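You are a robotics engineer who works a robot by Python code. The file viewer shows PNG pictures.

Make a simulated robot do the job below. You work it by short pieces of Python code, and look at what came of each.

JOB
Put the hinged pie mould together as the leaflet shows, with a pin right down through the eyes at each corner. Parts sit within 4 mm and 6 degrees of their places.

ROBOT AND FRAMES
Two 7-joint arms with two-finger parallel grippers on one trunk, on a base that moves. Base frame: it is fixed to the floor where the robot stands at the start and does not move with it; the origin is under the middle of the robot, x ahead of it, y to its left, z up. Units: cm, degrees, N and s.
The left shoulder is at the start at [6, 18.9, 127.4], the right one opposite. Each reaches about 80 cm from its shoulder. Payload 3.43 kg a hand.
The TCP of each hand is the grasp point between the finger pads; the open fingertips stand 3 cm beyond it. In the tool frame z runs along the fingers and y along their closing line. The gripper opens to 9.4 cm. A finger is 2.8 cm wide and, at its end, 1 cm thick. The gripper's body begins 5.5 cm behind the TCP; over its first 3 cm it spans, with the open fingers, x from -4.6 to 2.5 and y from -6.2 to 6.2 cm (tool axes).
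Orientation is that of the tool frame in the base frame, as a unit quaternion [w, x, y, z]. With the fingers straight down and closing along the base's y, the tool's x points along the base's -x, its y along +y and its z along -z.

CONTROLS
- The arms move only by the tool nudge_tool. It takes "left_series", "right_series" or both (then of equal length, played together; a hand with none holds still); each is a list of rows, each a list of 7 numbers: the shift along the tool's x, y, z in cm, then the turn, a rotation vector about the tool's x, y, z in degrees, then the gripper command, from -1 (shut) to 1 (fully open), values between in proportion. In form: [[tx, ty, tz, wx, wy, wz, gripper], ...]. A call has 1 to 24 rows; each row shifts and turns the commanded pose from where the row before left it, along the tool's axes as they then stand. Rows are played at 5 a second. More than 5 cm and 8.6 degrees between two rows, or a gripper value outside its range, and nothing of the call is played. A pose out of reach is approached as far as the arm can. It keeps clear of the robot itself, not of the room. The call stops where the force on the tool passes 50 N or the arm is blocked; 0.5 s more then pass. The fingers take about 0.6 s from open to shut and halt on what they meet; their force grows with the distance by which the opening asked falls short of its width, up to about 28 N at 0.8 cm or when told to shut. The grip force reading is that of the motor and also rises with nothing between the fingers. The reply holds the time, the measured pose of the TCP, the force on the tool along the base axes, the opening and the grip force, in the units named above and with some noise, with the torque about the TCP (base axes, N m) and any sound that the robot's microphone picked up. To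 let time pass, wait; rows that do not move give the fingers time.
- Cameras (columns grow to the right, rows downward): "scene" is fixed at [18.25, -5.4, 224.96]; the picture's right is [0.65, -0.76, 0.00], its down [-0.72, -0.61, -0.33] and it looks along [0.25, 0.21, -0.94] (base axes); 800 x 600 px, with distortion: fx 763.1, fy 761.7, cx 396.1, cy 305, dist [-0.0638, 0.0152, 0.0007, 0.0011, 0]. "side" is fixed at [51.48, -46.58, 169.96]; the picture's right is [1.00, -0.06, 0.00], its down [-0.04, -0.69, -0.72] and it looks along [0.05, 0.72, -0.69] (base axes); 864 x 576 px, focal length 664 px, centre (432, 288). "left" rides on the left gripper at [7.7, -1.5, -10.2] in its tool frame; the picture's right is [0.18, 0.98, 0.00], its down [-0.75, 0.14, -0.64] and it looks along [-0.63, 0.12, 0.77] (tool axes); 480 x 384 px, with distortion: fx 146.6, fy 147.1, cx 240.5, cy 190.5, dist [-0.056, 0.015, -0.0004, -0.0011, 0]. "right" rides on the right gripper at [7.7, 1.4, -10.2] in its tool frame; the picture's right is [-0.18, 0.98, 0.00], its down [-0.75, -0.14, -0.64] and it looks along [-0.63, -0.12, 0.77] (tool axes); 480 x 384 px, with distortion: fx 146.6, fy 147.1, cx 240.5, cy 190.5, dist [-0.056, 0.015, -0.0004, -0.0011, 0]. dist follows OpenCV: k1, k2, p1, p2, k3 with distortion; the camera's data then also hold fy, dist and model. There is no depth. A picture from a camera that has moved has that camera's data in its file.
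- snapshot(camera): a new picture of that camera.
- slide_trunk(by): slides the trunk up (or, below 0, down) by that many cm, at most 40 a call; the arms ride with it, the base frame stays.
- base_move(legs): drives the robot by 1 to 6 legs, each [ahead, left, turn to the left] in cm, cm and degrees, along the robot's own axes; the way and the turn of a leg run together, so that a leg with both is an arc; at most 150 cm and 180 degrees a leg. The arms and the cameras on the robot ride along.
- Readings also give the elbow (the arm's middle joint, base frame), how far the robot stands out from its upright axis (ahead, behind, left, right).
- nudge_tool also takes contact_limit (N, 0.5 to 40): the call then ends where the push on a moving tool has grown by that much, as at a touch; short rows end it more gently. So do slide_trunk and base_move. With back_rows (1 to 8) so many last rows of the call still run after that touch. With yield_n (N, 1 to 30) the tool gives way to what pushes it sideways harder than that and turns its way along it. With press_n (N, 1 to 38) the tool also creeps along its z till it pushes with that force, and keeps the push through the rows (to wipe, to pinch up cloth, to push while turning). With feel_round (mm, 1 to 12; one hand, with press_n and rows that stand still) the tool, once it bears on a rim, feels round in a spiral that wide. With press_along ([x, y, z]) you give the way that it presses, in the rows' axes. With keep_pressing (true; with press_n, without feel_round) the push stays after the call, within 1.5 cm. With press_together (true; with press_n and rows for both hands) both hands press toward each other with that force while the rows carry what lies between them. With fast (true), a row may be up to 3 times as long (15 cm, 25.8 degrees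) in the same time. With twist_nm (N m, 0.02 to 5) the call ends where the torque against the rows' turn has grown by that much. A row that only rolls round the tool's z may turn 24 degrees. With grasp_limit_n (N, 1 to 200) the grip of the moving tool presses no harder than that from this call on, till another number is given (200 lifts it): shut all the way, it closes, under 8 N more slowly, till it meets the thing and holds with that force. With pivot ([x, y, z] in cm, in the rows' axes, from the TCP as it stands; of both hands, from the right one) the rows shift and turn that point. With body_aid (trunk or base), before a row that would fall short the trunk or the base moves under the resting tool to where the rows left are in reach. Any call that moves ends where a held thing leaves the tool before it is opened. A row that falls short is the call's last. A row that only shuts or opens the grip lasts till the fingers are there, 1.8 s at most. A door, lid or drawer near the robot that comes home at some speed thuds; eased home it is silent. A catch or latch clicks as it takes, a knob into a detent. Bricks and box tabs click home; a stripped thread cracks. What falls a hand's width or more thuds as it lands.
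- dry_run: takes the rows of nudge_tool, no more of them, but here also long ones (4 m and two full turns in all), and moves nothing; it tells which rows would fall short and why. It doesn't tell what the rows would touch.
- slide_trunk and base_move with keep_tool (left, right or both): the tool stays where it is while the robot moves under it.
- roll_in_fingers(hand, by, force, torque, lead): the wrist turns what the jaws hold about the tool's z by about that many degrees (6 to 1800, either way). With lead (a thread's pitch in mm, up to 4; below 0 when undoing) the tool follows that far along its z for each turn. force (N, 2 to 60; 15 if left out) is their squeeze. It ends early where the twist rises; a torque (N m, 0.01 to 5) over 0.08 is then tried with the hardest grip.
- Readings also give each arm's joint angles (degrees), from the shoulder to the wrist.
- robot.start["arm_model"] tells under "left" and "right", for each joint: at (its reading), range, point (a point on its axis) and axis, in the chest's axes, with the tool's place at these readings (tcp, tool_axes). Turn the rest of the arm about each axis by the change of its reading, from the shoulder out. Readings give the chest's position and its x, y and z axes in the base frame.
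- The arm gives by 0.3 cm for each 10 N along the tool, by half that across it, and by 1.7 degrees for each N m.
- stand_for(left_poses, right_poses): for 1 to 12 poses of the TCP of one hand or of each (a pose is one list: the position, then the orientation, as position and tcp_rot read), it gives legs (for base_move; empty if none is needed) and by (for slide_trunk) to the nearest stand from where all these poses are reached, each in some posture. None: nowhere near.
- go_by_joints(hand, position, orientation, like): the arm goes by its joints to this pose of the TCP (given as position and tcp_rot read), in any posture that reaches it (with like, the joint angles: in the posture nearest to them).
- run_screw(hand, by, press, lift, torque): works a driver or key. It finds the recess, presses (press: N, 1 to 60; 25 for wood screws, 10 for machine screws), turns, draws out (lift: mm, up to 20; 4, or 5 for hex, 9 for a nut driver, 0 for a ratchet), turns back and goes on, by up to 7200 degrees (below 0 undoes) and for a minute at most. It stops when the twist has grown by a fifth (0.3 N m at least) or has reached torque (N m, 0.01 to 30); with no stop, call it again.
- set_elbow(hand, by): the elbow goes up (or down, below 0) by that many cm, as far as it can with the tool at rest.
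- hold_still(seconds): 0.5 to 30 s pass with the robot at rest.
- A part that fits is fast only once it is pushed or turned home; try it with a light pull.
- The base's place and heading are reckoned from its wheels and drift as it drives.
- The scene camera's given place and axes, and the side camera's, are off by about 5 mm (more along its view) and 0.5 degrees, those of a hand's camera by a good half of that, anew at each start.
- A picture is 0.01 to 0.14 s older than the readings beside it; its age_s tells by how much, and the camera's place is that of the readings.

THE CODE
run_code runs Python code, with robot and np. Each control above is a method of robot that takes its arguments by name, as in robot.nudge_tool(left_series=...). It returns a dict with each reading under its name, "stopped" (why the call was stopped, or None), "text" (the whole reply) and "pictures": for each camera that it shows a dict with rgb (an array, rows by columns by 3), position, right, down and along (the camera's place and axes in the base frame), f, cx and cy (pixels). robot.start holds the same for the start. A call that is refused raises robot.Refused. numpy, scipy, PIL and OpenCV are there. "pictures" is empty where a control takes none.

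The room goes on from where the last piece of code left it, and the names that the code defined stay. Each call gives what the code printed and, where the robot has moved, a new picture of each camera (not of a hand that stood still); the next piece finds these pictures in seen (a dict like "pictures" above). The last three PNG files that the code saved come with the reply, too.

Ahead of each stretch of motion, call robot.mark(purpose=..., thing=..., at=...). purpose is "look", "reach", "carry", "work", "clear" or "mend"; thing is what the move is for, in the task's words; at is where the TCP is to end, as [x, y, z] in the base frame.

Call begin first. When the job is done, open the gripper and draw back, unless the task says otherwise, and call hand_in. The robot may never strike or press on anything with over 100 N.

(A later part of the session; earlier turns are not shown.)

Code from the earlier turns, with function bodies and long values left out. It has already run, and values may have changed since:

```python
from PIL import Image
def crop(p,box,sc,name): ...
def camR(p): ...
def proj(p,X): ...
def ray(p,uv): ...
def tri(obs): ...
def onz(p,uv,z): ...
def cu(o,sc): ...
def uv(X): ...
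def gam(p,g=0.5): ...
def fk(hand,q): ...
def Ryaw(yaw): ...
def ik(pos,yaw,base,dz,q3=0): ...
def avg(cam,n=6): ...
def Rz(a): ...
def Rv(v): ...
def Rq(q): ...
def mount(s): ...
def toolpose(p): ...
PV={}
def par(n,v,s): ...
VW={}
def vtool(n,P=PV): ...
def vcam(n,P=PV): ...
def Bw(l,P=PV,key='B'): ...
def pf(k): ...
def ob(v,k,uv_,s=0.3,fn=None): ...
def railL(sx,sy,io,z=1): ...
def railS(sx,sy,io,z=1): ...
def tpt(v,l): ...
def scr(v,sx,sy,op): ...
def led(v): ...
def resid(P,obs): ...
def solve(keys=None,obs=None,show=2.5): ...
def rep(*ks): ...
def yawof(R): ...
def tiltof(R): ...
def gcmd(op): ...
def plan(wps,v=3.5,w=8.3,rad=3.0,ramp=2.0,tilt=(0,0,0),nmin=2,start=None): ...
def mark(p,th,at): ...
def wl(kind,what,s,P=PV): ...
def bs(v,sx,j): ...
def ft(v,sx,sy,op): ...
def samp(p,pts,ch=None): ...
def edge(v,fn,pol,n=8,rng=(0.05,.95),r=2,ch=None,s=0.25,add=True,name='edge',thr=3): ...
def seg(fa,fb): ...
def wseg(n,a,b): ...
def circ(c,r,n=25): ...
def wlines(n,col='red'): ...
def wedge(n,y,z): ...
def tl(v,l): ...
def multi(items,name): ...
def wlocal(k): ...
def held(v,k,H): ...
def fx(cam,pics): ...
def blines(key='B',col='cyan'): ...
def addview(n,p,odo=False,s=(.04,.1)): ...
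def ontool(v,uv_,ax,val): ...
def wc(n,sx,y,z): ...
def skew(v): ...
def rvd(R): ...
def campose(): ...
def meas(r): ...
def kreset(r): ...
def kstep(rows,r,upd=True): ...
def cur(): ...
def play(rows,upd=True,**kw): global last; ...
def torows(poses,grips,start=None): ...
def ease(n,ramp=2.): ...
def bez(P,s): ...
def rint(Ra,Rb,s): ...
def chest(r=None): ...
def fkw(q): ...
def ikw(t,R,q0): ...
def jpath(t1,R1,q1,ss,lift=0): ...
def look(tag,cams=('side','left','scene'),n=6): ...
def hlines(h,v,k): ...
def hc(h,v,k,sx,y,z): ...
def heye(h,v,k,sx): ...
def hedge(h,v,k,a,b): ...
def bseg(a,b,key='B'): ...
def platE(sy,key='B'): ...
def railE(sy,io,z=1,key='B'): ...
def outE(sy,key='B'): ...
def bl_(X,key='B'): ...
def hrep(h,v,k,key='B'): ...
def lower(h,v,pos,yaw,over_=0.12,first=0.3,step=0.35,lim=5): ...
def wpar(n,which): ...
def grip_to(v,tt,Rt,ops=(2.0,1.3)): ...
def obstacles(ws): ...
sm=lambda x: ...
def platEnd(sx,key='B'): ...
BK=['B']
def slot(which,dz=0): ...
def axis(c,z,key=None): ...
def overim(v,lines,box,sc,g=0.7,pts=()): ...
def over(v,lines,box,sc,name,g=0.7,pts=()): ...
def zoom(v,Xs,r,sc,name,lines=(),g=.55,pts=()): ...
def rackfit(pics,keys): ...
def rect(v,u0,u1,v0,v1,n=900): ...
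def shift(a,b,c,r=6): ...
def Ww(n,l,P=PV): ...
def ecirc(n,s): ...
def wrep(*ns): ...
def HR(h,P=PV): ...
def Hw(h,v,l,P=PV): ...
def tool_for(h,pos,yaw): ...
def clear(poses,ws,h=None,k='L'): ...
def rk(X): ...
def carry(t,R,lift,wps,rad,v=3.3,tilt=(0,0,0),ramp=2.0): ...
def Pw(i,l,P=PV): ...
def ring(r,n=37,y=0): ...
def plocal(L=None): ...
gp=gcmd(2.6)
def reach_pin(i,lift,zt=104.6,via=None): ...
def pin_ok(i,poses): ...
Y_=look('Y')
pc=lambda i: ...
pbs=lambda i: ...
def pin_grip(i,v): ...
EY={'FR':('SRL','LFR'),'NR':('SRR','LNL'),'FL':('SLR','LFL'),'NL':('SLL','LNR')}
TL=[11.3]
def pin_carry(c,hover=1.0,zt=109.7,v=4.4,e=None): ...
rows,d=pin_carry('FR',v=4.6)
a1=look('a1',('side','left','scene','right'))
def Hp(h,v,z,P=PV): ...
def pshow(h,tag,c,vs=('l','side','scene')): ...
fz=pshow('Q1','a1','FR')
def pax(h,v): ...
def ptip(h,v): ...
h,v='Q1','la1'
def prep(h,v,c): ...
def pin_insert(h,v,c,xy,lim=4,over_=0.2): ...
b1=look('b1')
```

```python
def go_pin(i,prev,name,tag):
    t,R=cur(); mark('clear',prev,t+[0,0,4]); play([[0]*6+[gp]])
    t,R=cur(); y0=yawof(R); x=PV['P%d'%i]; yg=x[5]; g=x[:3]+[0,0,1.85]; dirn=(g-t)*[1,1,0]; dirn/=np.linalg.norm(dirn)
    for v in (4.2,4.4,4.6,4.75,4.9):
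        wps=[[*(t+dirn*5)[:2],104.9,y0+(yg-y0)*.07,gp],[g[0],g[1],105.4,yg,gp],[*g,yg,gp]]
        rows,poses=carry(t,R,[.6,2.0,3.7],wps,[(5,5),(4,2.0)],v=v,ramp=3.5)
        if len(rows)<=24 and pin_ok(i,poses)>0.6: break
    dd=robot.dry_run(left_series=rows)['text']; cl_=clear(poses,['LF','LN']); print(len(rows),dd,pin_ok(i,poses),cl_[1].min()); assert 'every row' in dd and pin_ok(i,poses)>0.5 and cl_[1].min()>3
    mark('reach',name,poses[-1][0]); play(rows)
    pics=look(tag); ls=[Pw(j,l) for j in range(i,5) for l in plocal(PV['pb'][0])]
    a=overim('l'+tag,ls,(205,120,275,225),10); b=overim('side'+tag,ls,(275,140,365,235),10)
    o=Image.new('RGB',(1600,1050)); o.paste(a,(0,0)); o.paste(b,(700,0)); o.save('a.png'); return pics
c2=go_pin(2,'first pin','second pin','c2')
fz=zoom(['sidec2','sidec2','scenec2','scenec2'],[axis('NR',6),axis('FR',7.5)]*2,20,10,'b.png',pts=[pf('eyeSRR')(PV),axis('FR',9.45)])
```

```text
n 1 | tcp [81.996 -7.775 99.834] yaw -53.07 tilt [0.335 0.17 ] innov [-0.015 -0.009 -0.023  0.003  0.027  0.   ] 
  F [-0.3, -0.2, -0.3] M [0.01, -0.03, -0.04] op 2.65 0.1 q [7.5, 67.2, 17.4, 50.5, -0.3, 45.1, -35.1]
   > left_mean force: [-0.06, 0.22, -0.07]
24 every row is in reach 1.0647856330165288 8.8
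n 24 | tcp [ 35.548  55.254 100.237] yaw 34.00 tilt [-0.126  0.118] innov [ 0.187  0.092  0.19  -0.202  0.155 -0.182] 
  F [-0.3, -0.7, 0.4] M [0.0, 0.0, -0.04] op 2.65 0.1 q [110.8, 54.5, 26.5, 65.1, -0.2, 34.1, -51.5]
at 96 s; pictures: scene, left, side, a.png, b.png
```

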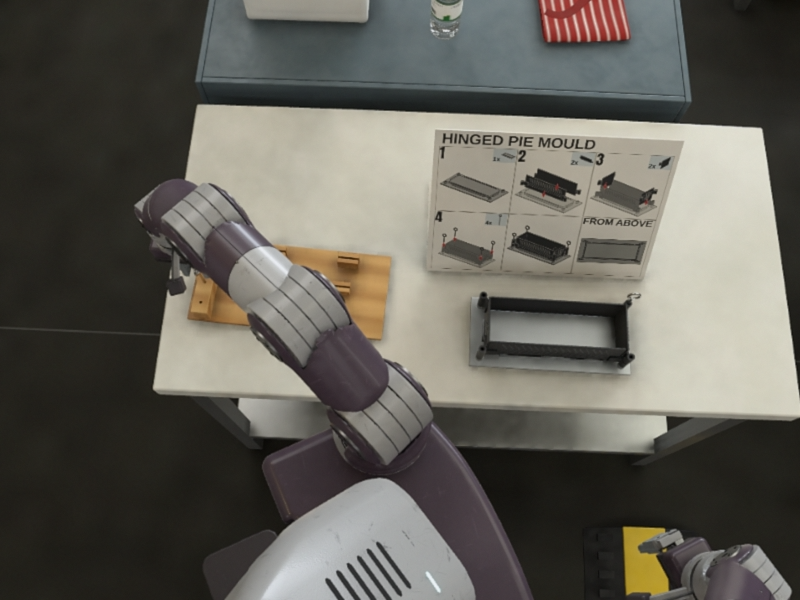

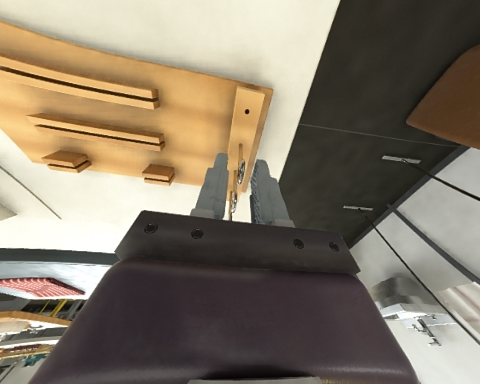

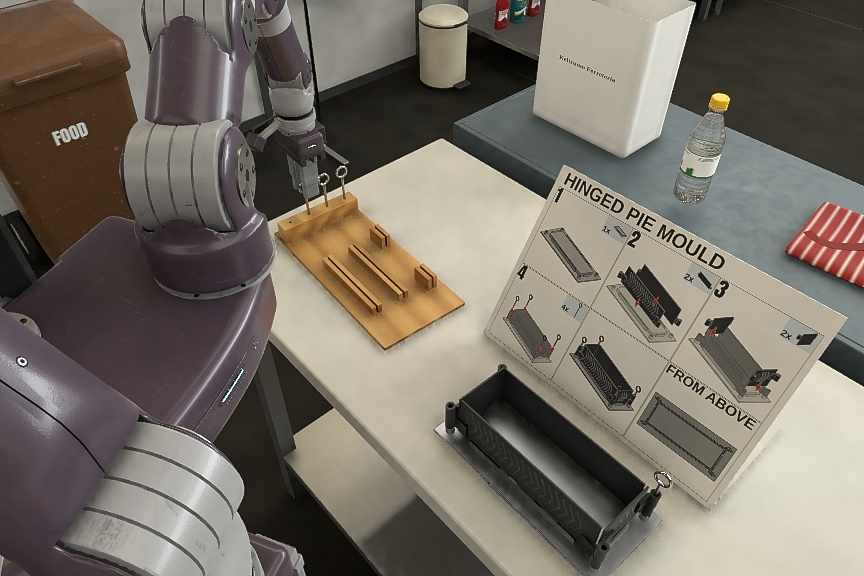

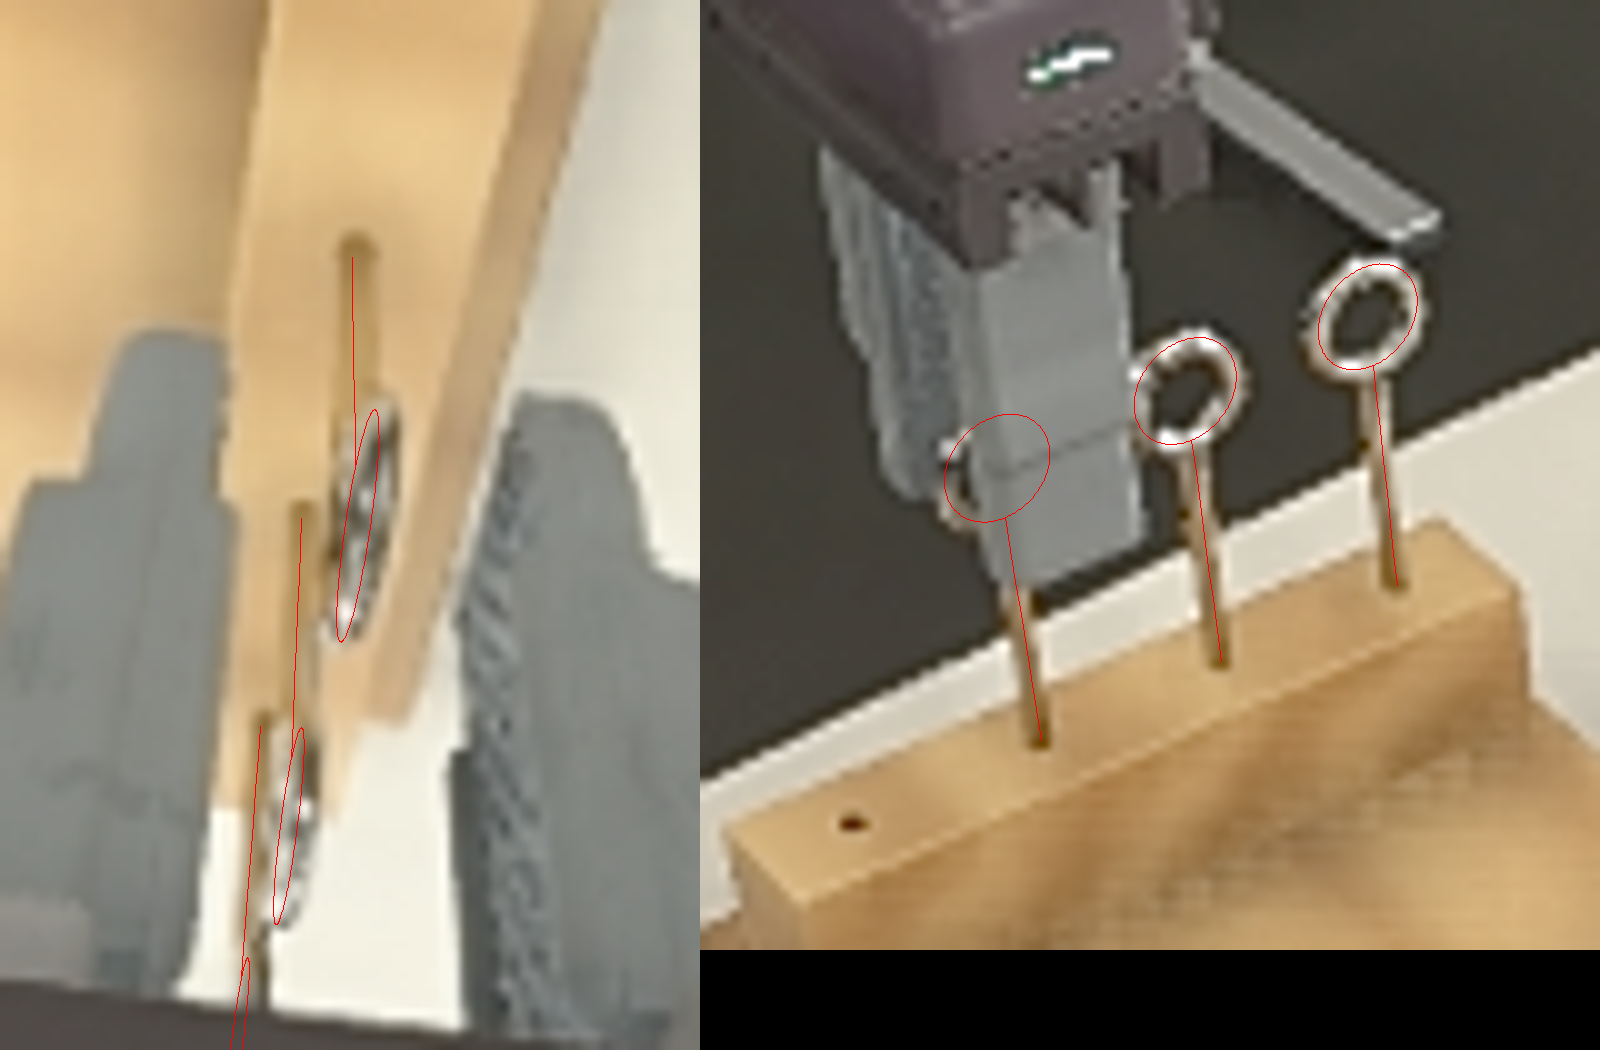

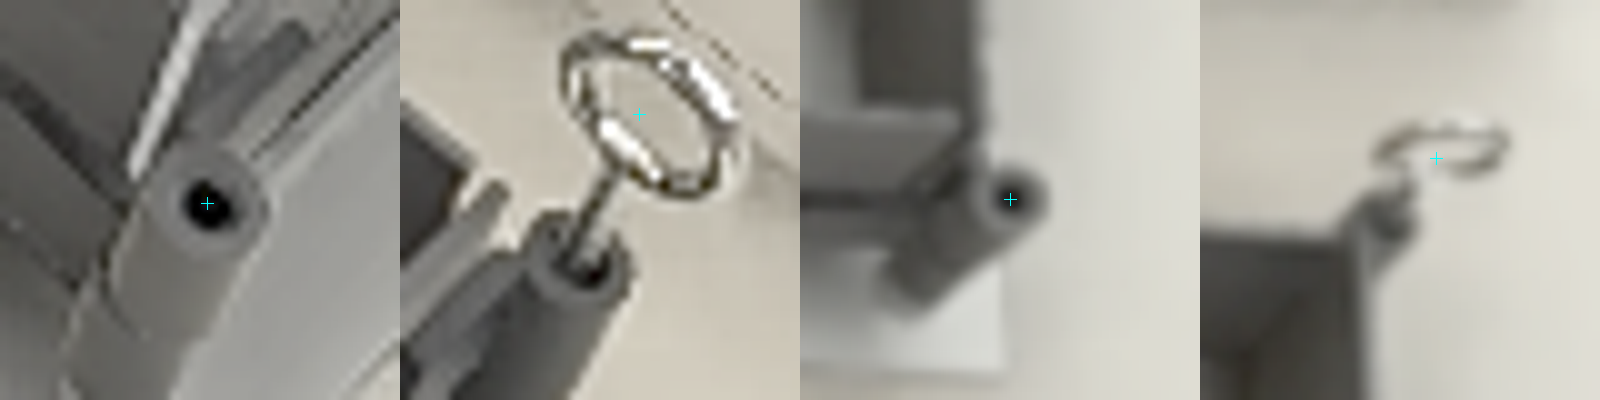

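```python
print('pin 1 ring',bl_(tri([(vcam('sidec2'),fz(651,112)),(vcam('scenec2'),fz(1442,148))])[0]))
f=cu((205,120),10)
for fn,q,s in [(pc(2),(362,520),.4),(pbs(2),(356,251),.3),(pc(3),(292,828),.4),(pbs(3),(303,514),.3),(pbs(4),(263,722),.4)]: ob('lc2','pin',f(*q),s,fn)
ob('sidec2','led',np.array([275+33.8,140+7.5]),.4,led('lc2'))
solve(show=6); pin_grip(2,'lc2'); look('d2',('left',))
TL[0]=11.35
rows,d=pin_carry('NR',v=4.6,hover=0.9)
mark('carry','second pin',axis('NR',11.35)); play(rows)
a2=look('a2',('side','left','scene','right'))
par('Q2',[0,0,0,11.35],[.08,.12,.06,.08])
fz=pshow('Q2','a2','NR')
crop(gam(VW['ld2'],.7),(225,135,255,165),20,'c.png')
```

```text
pin 1 ring [13.247  5.275  9.44 ]
rms 0.7120257012997464
ring in tool [0.255 0.054 2.028] base [0.269 0.013 8.281]
n 3 | tcp [ 35.321  55.088 100.071] yaw 34.25 tilt [0.091 0.042] innov [ 0.047 -0.043  0.022  0.157  0.127  0.239] 
  F [0.4, -0.3, -0.8] M [-0.02, -0.04, -0.03] op 0.36 28.3 q [111.1, 54.0, 27.0, 65.7, -0.2, 32.9, -51.3]
[[ 5.  -3.9  9.8]
 [ 9.5 -4.6  9.8]
 [12.7 -5.   9.3]
 [13.3 -5.1  7.5]
 [13.3 -5.1  6.9]]
23 every row is in reach 17.2
n 23 | tcp [ 74.006 -13.958 106.764] yaw -53.09 tilt [0.067 0.023] innov [ 0.033 -0.075  0.033  0.101  0.036  0.062] 
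  F [-0.6, 0.3, -0.2] M [0.03, 0.02, 0.03] op 0.36 28.3 q [-2.6, 45.5, 25.3, 70.2, -0.1, 39.0, -25.1]
at 102 s; pictures: scene, left, side, a.png, b.png, c.png
```

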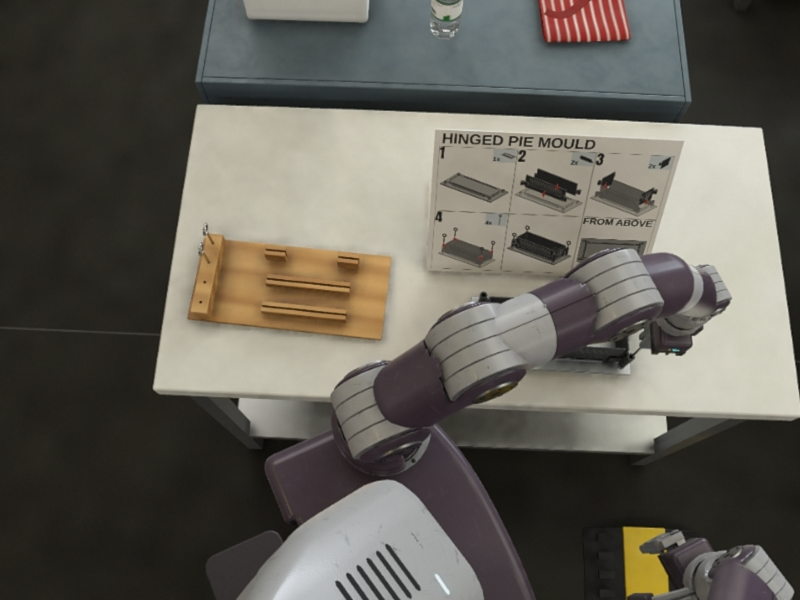

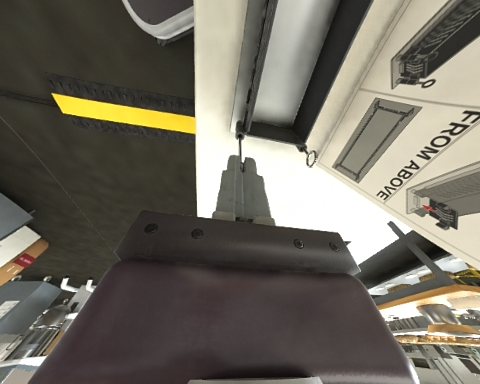

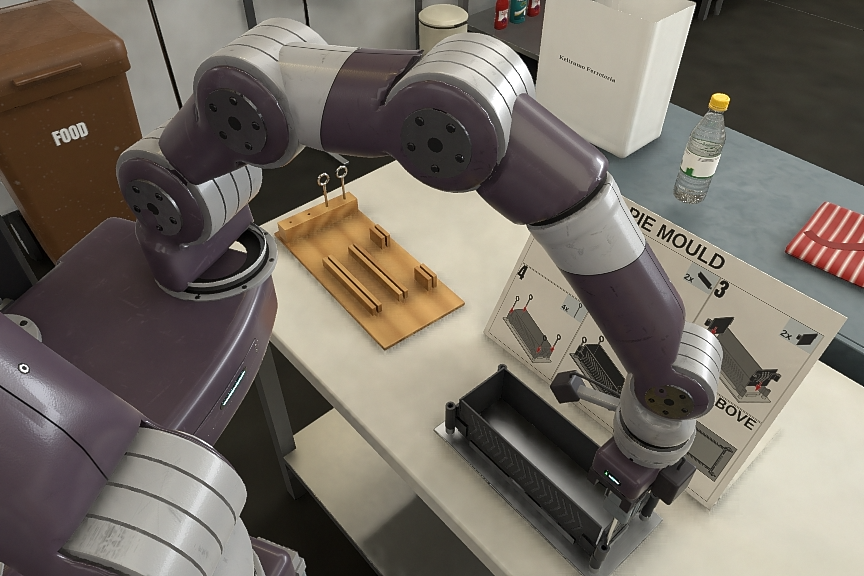

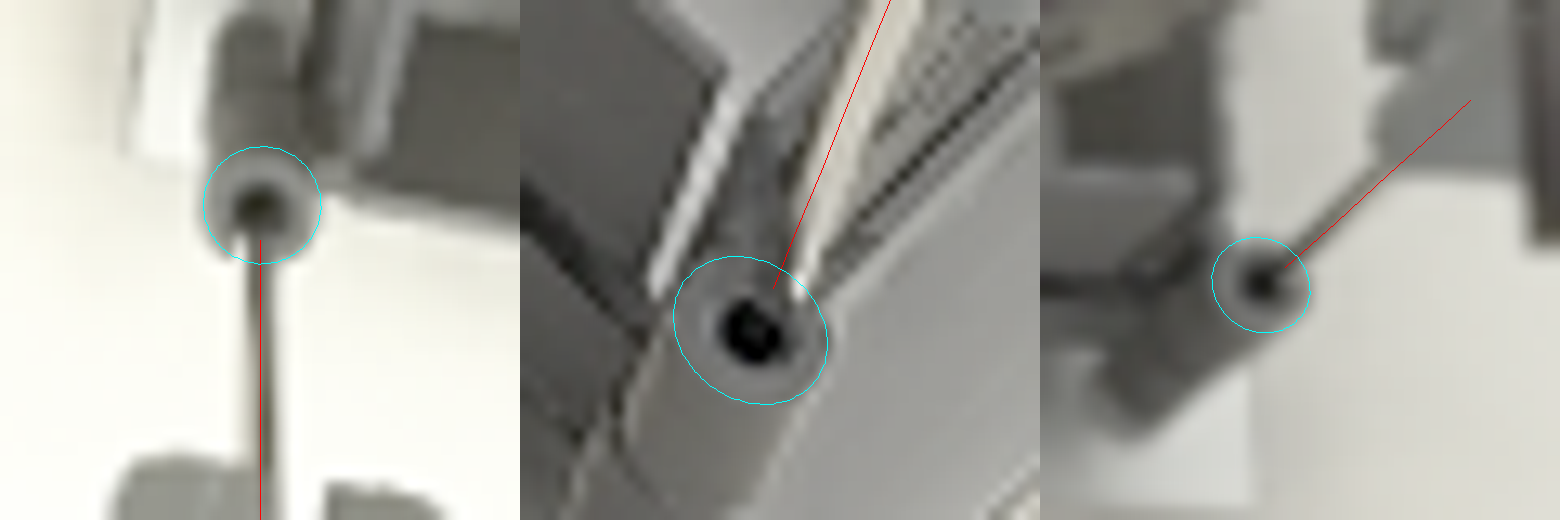

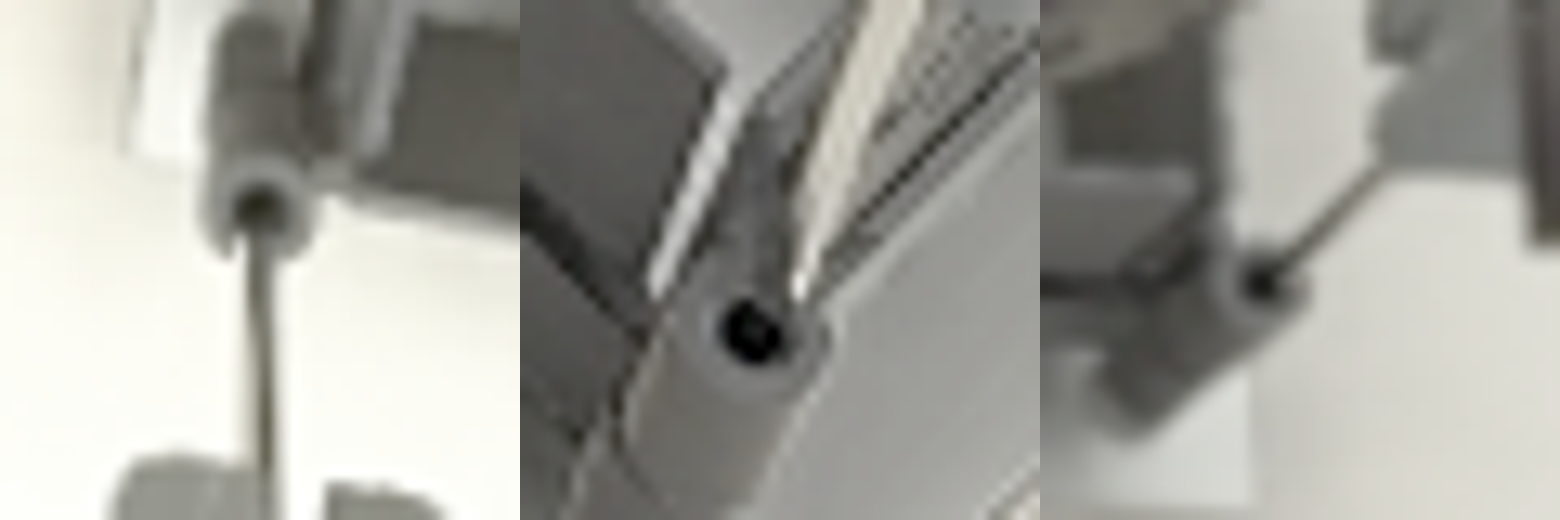

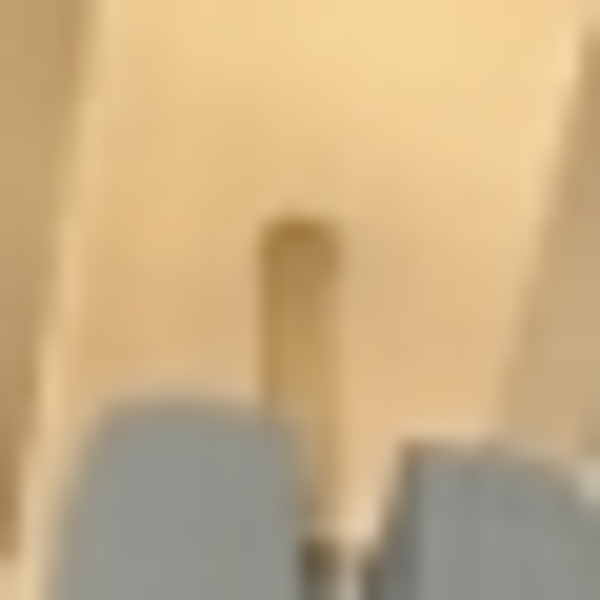

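```python
h,v='Q2','la2'
ob(v,'eyeSRR',fz(259,208),.2)
for vv,q,s in [(v,(255,280),.2),(v,(261,440),.25),('sidea2',(799,250),.3),('sidea2',(843,130),.3),('scenea2',(1335,221),.35)]: ob(vv,'pax',fz(*q),s,pax(h,v))
ob('sidea2','tip',fz(782,297),.6,ptip(h,v)); ob(v,'tip',fz(255,240),.5,ptip(h,v))
ob('ld2','pb',np.array([225+299/20,135+248/20]),.3,lambda P:Hp('Q2','ld2',P['Q2'][3]-8.1,P))
prep(h,v,'NR'); tp_=bl_(Hp(h,v,0)); assert np.hypot(tp_[0]-13.19,tp_[1]+5.07)<.3
mark('work','second pin',axis('NR',11.35))
r=pin_insert(h,v,'NR',(13.19,-5.07))
b2=look('b2')
for k in ['baseNL','eyeSLL','LNtopR']:
    print(k,shift(a2['side'],b2['side'],proj(vcam('side'),pf(k)(PV))[0],4))
multi([(gam(b2['left'],.6),(195,100,285,215),7),(gam(b2['side'],.6),(565,486,655,576),9)],'a.png')
```

```text
rms 0.7102416515065613
Q2 [ 0.054 -0.051 -0.027 11.365] +- [0.064 0.037 0.024 0.069]
v_la2 [ 0.025  0.009 -0.012  0.009 -0.014  0.   ] +- [0.028 0.029 0.038 0.077 0.077 0.08 ]
tip [13.403 -5.058  6.85 ] 6 up [13.345 -5.045 12.85 ] upper [13.293 -5.055  5.971] lower [13.054 -5.109  3.553] sock [13.161 -5.098  1.2  ]
n 18 | tcp [ 73.911 -13.813  99.899] yaw -53.07 tilt [0.46  0.512] innov None 
  F [-0.7, 0.7, -0.1] M [-0.02, 0.01, -0.06] op 0.36 28.0 q [-2.5, 55.4, 26.1, 64.5, -0.3, 34.6, -25.0]
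   > stopped in row 18 (left hand): the force on the tool changed by as much as was asked; the commanded pose now lies on the row's line, as far along as the tool got
tip now [13.099 -5.104 -0.005]
baseNL (array([-0.02, -0.  ]), 0.7)
eyeSLL (array([-0.11, -0.13]), 2.8)
LNtopR (array([ 0.07, -0.34]), 4.6)
at 107 s; pictures: scene, left, side, a.png
```

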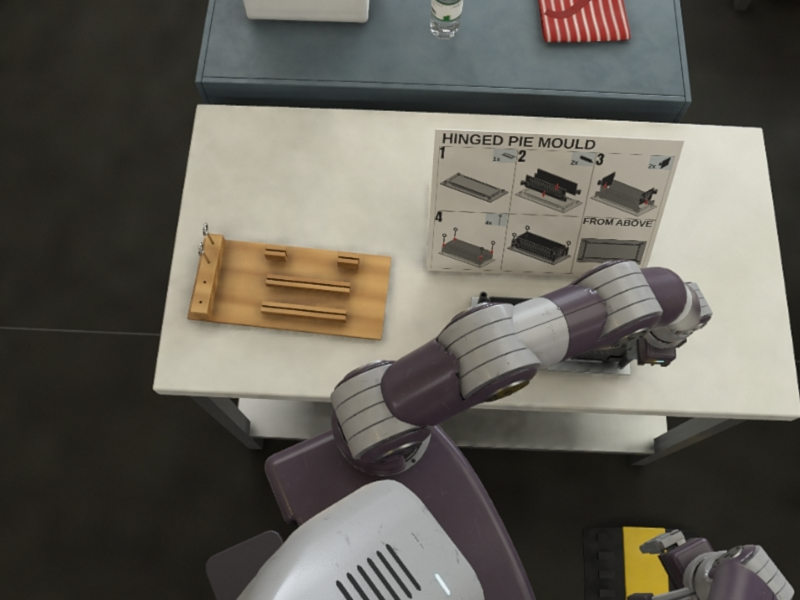

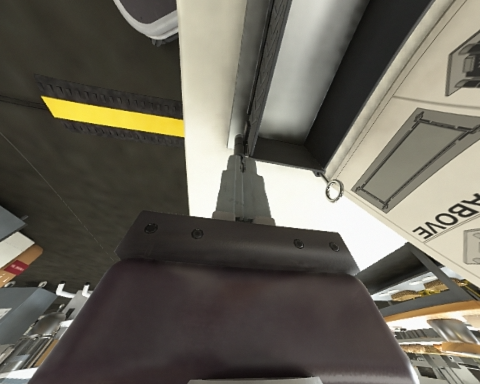

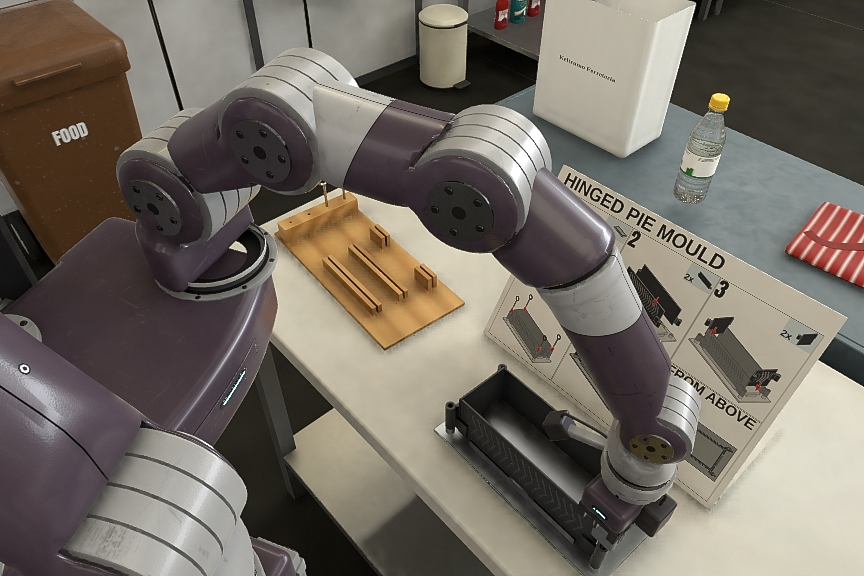

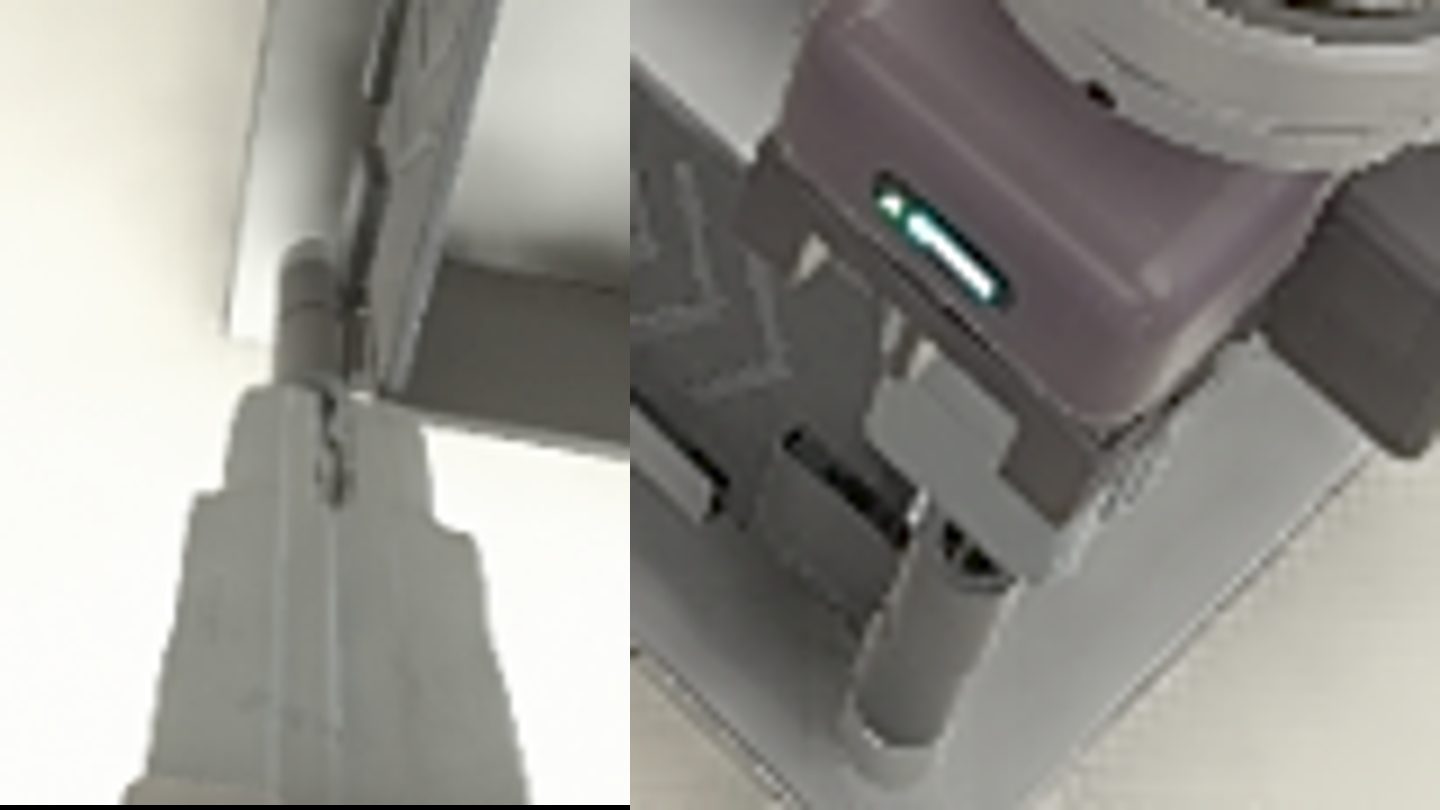

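```python
c3=go_pin(3,'second pin','third pin','c3')
fz=zoom(['sidec3','sidec3','scenec3','scenec3'],[axis('NL',5),axis('FL',5)]*2,16,12,'b.png',lines=[circ(pf('eyeSLL')(PV),.68),circ(pf('eyeSLR')(PV),.68)])
fy=zoom(['sidec3','sidec3','scenec3','scenec3'],[axis('NR',7.5),axis('FR',7.5)]*2,20,8,'c.png',pts=[axis('NR',9.45),axis('FR',9.45)])
for k in ['eyeSLL','eyeSLR']: print(k,[shift(Y_[c],c3[c],proj(vcam(c),pf(k)(PV))[0],4) for c in('side','scene')])
```

```text
n 1 | tcp [ 73.887 -13.826  99.902] yaw -53.07 tilt [0.466 0.525] innov [-0.05  -0.028  0.006  0.012  0.027  0.002] 
  F [0.1, 0.8, 0.4] M [0.0, 0.0, 0.01] op 2.64 0.1 q [-2.6, 55.4, 26.1, 64.5, -0.3, 34.6, -24.9]
   > left_mean force: [0.12, 0.03, -0.09]
24 every row is in reach 0.9606037459982659 13.2
n 24 | tcp [ 38.78   57.512 100.124] yaw 34.16 tilt [-0.038 -0.17 ] innov [ 0.073  0.131  0.05  -0.064 -0.249  0.056] 
  F [-0.6, -0.7, -1.2] M [0.02, 0.0, -0.02] op 2.64 0.0 q [107.6, 60.3, 21.7, 59.2, 0.4, 38.7, -48.5]
eyeSLL [(array([-0.21, -0.17]), 3.3), (array([-0.06,  0.04]), 1.6)]
eyeSLR [(array([-0.09, -0.2 ]), 3.6), (array([-0.18,  0.02]), 2.0)]
at 114 s; pictures: scene, left, side, a.png, b.png, c.png
```

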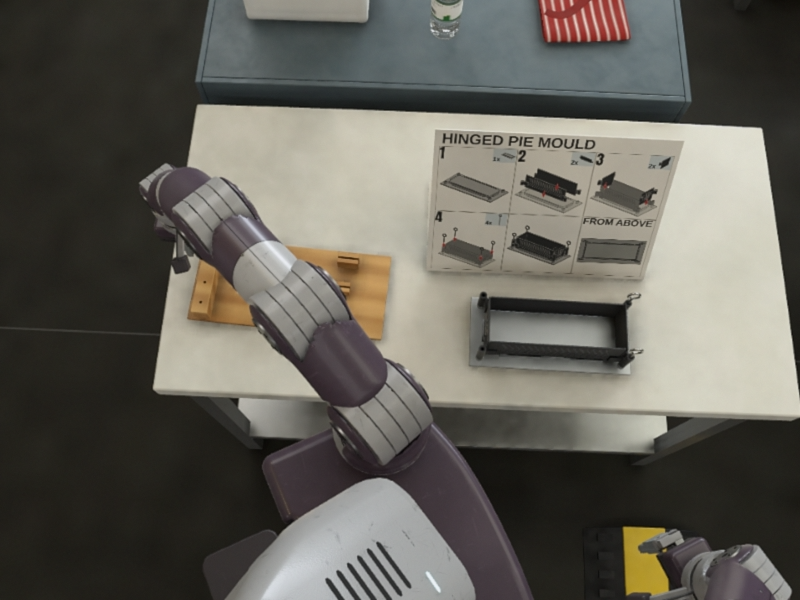

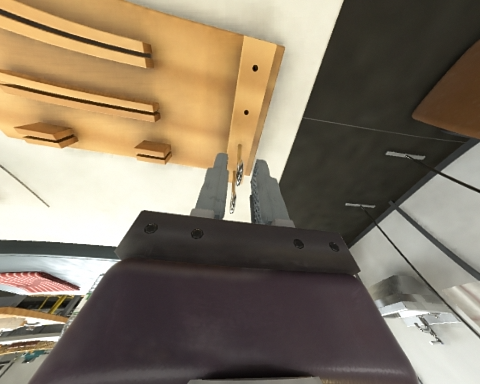

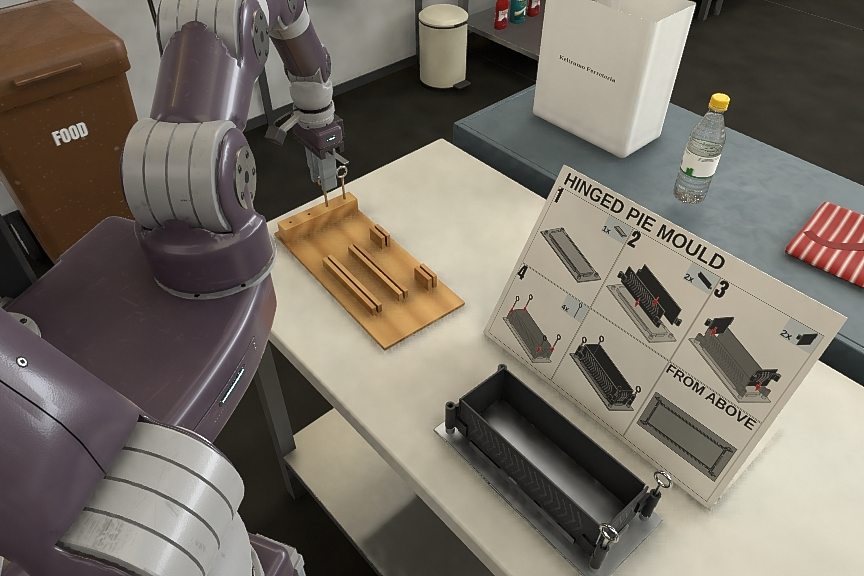

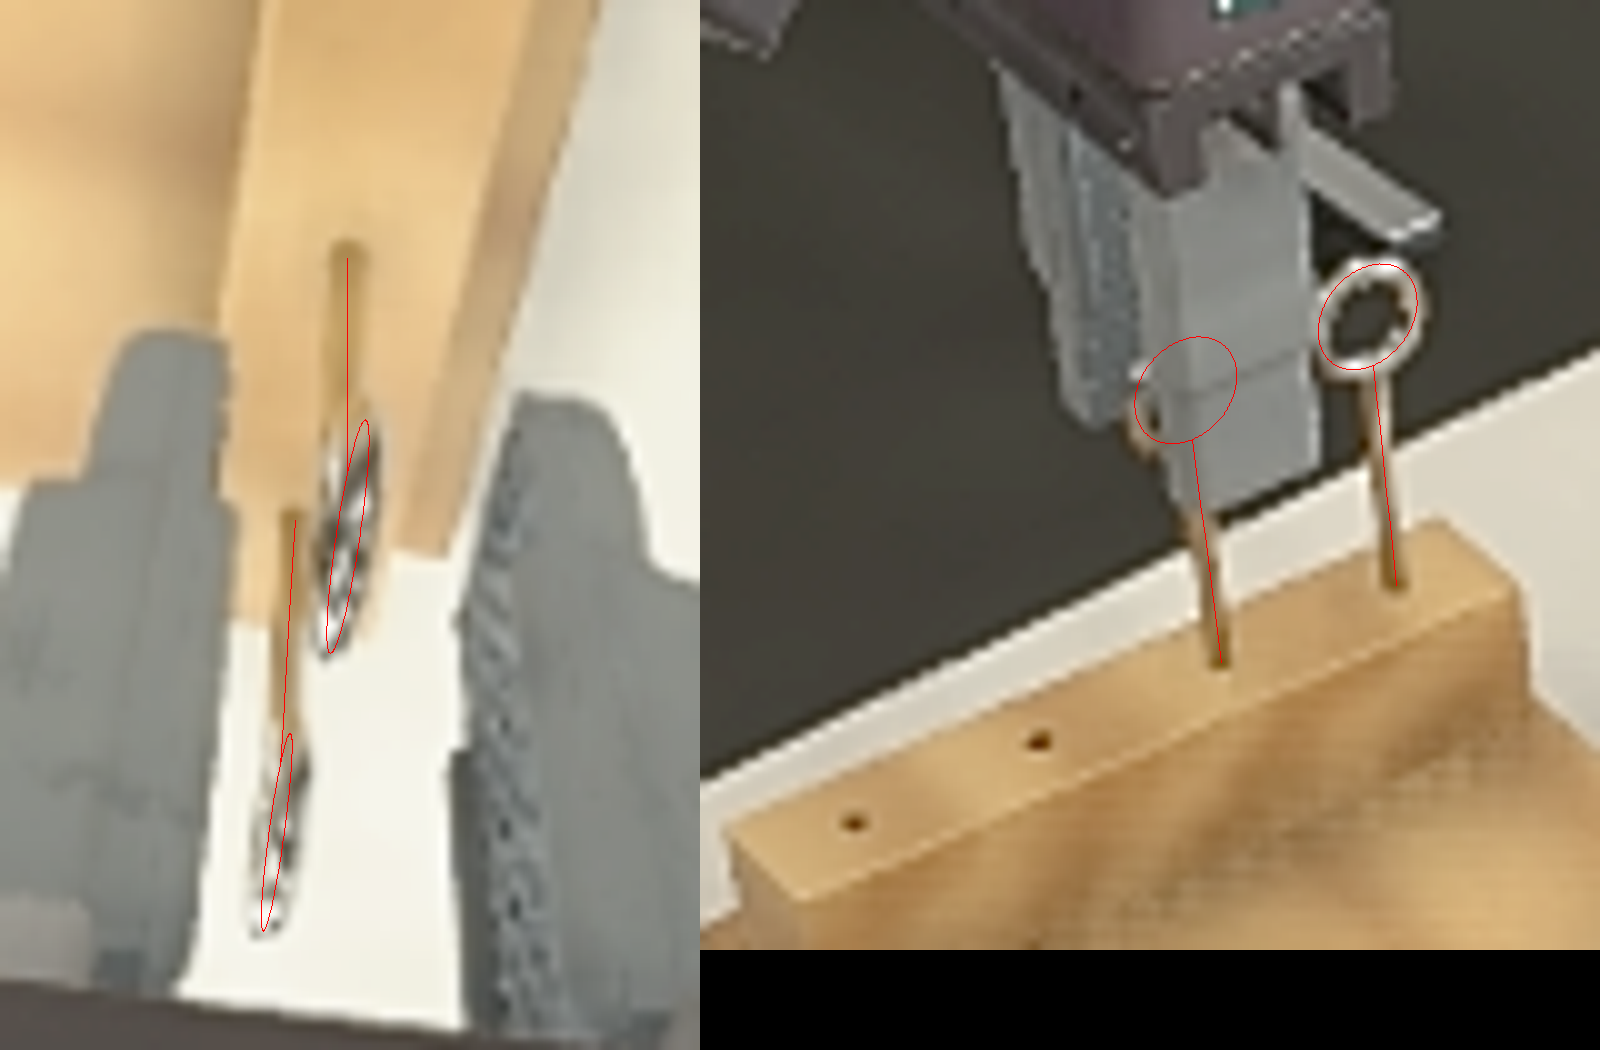

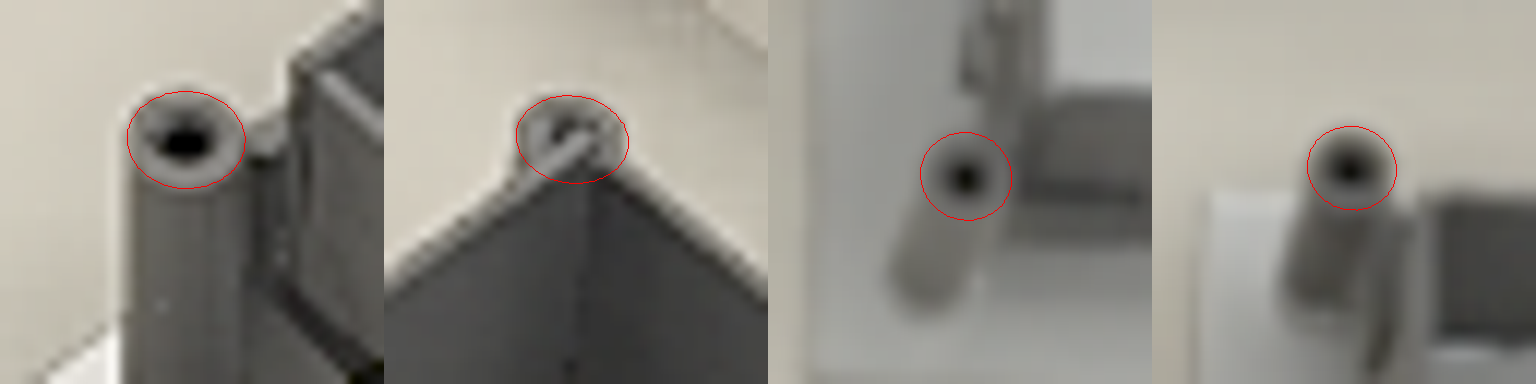

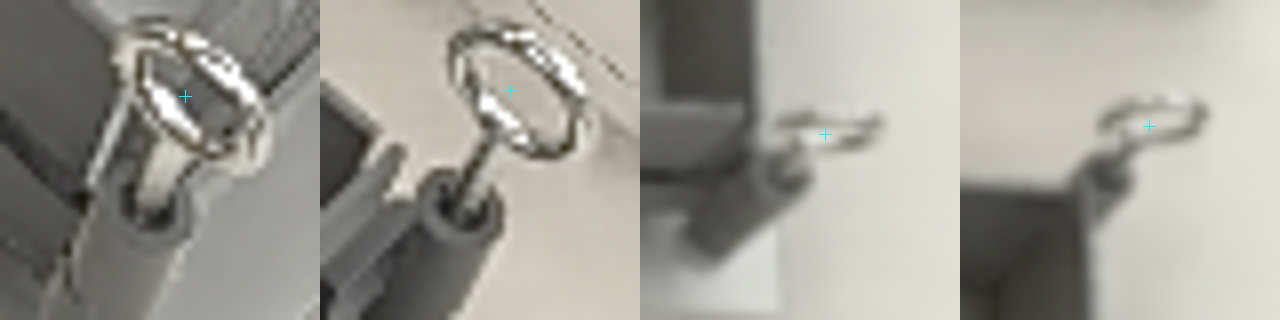

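```python
print(cur())
```

```text
(array([ 38.78 ,  57.512, 100.124]), array([[-0.827, -0.562,  0.003],
       [-0.562,  0.827, -0.001],
       [-0.002, -0.002, -1.   ]]))
at 114 s; pictures: none, as the robot has not moved
```

```python
f=cu((205,120),10)
for fn,q,s in [(pc(3),(346,538),.4),(pbs(3),(347,257),.3),(pc(4),(279,835),.4),(pbs(4),(293,521),.3)]: ob('lc3','pin',f(*q),s,fn)
solve(show=6); pin_grip(3,'lc3'); d3=look('d3',('left',))
crop(gam(VW['ld3'],.7),(225,135,255,165),20,'c.png')
```

```text
rms 0.7083868687605802
ring in tool [ 0.134 -0.066  1.884] base [ 0.228 -0.084  8.135]
n 3 | tcp [ 38.638  57.336 100.12 ] yaw 34.15 tilt [0.16  0.017] innov [-0.088  0.018  0.06   0.38  -0.044  0.053] 
  F [1.5, 0.4, 2.8] M [0.06, -0.04, 0.04] op 0.33 28.1 q [107.6, 59.6, 22.3, 60.0, -0.1, 37.7, -48.1]
at 115 s; pictures: scene, left, side, c.png
```

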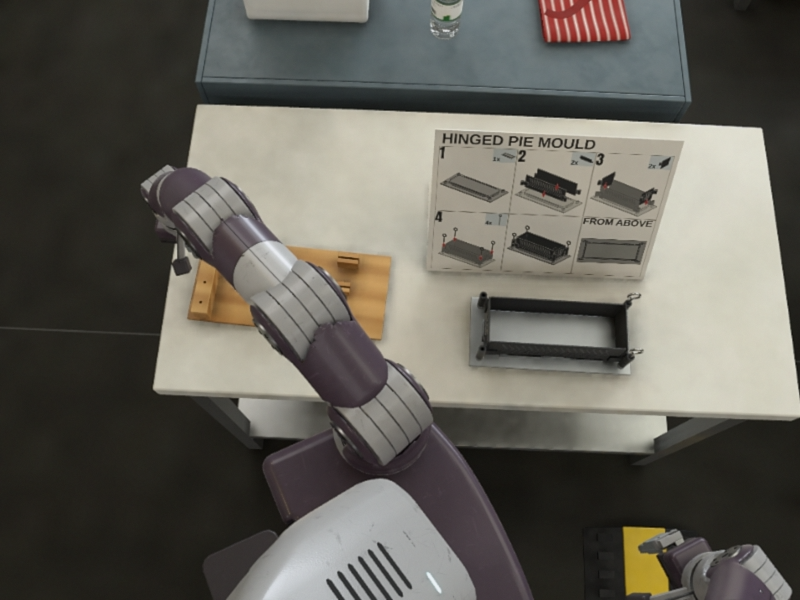

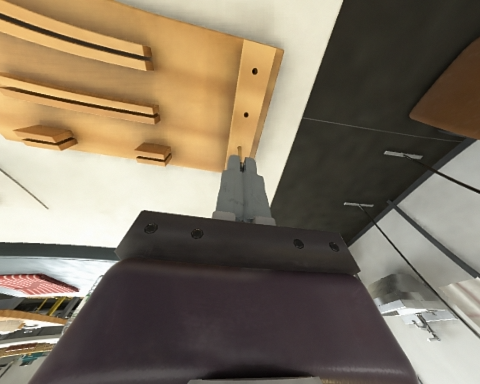

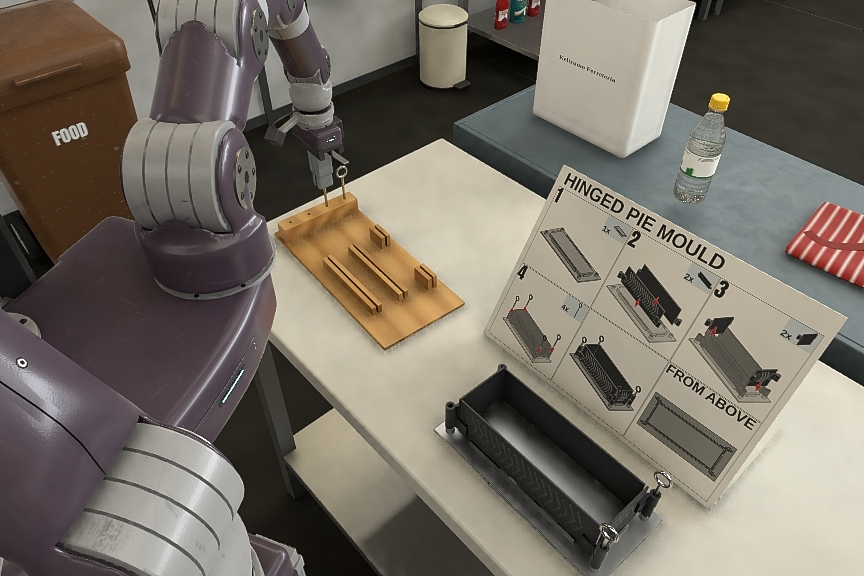

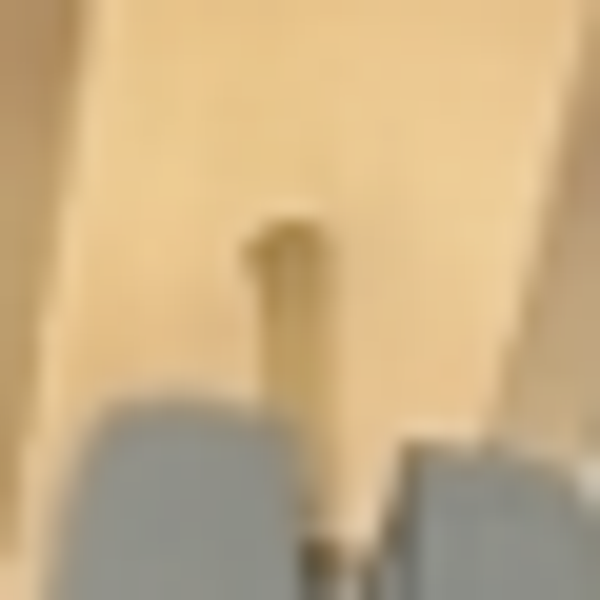

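```python
rows,d=pin_carry('FL',v=4.2,hover=0.9)
mark('carry','third pin',axis('FL',11.35)); play(rows)
a3=look('a3',('side','left','scene','right')); par('Q3',[0,0,0,11.35],[.08,.12,.06,.08])
fz=pshow('Q3','a3','FL')
```

```text
[[-20.2   5.7   9.8]
 [-16.2   5.3   9.8]
 [-13.6   5.1   9. ]
 [-13.2   5.1   7.4]
 [-13.2   5.1   6.9]]
19 every row is in reach 11.6
n 19 | tcp [ 66.201  13.183 106.779] yaw -53.09 tilt [-0.053  0.023] innov [ 0.046 -0.274  0.018 -0.092  0.038  0.09 ] 
  F [1.0, 0.2, -0.7] M [0.01, 0.01, -0.02] op 0.33 28.4 q [33.6, 24.2, 38.5, 98.0, 0.2, 19.3, -61.6]
at 119 s; pictures: scene, left, side, a.png, b.png
```

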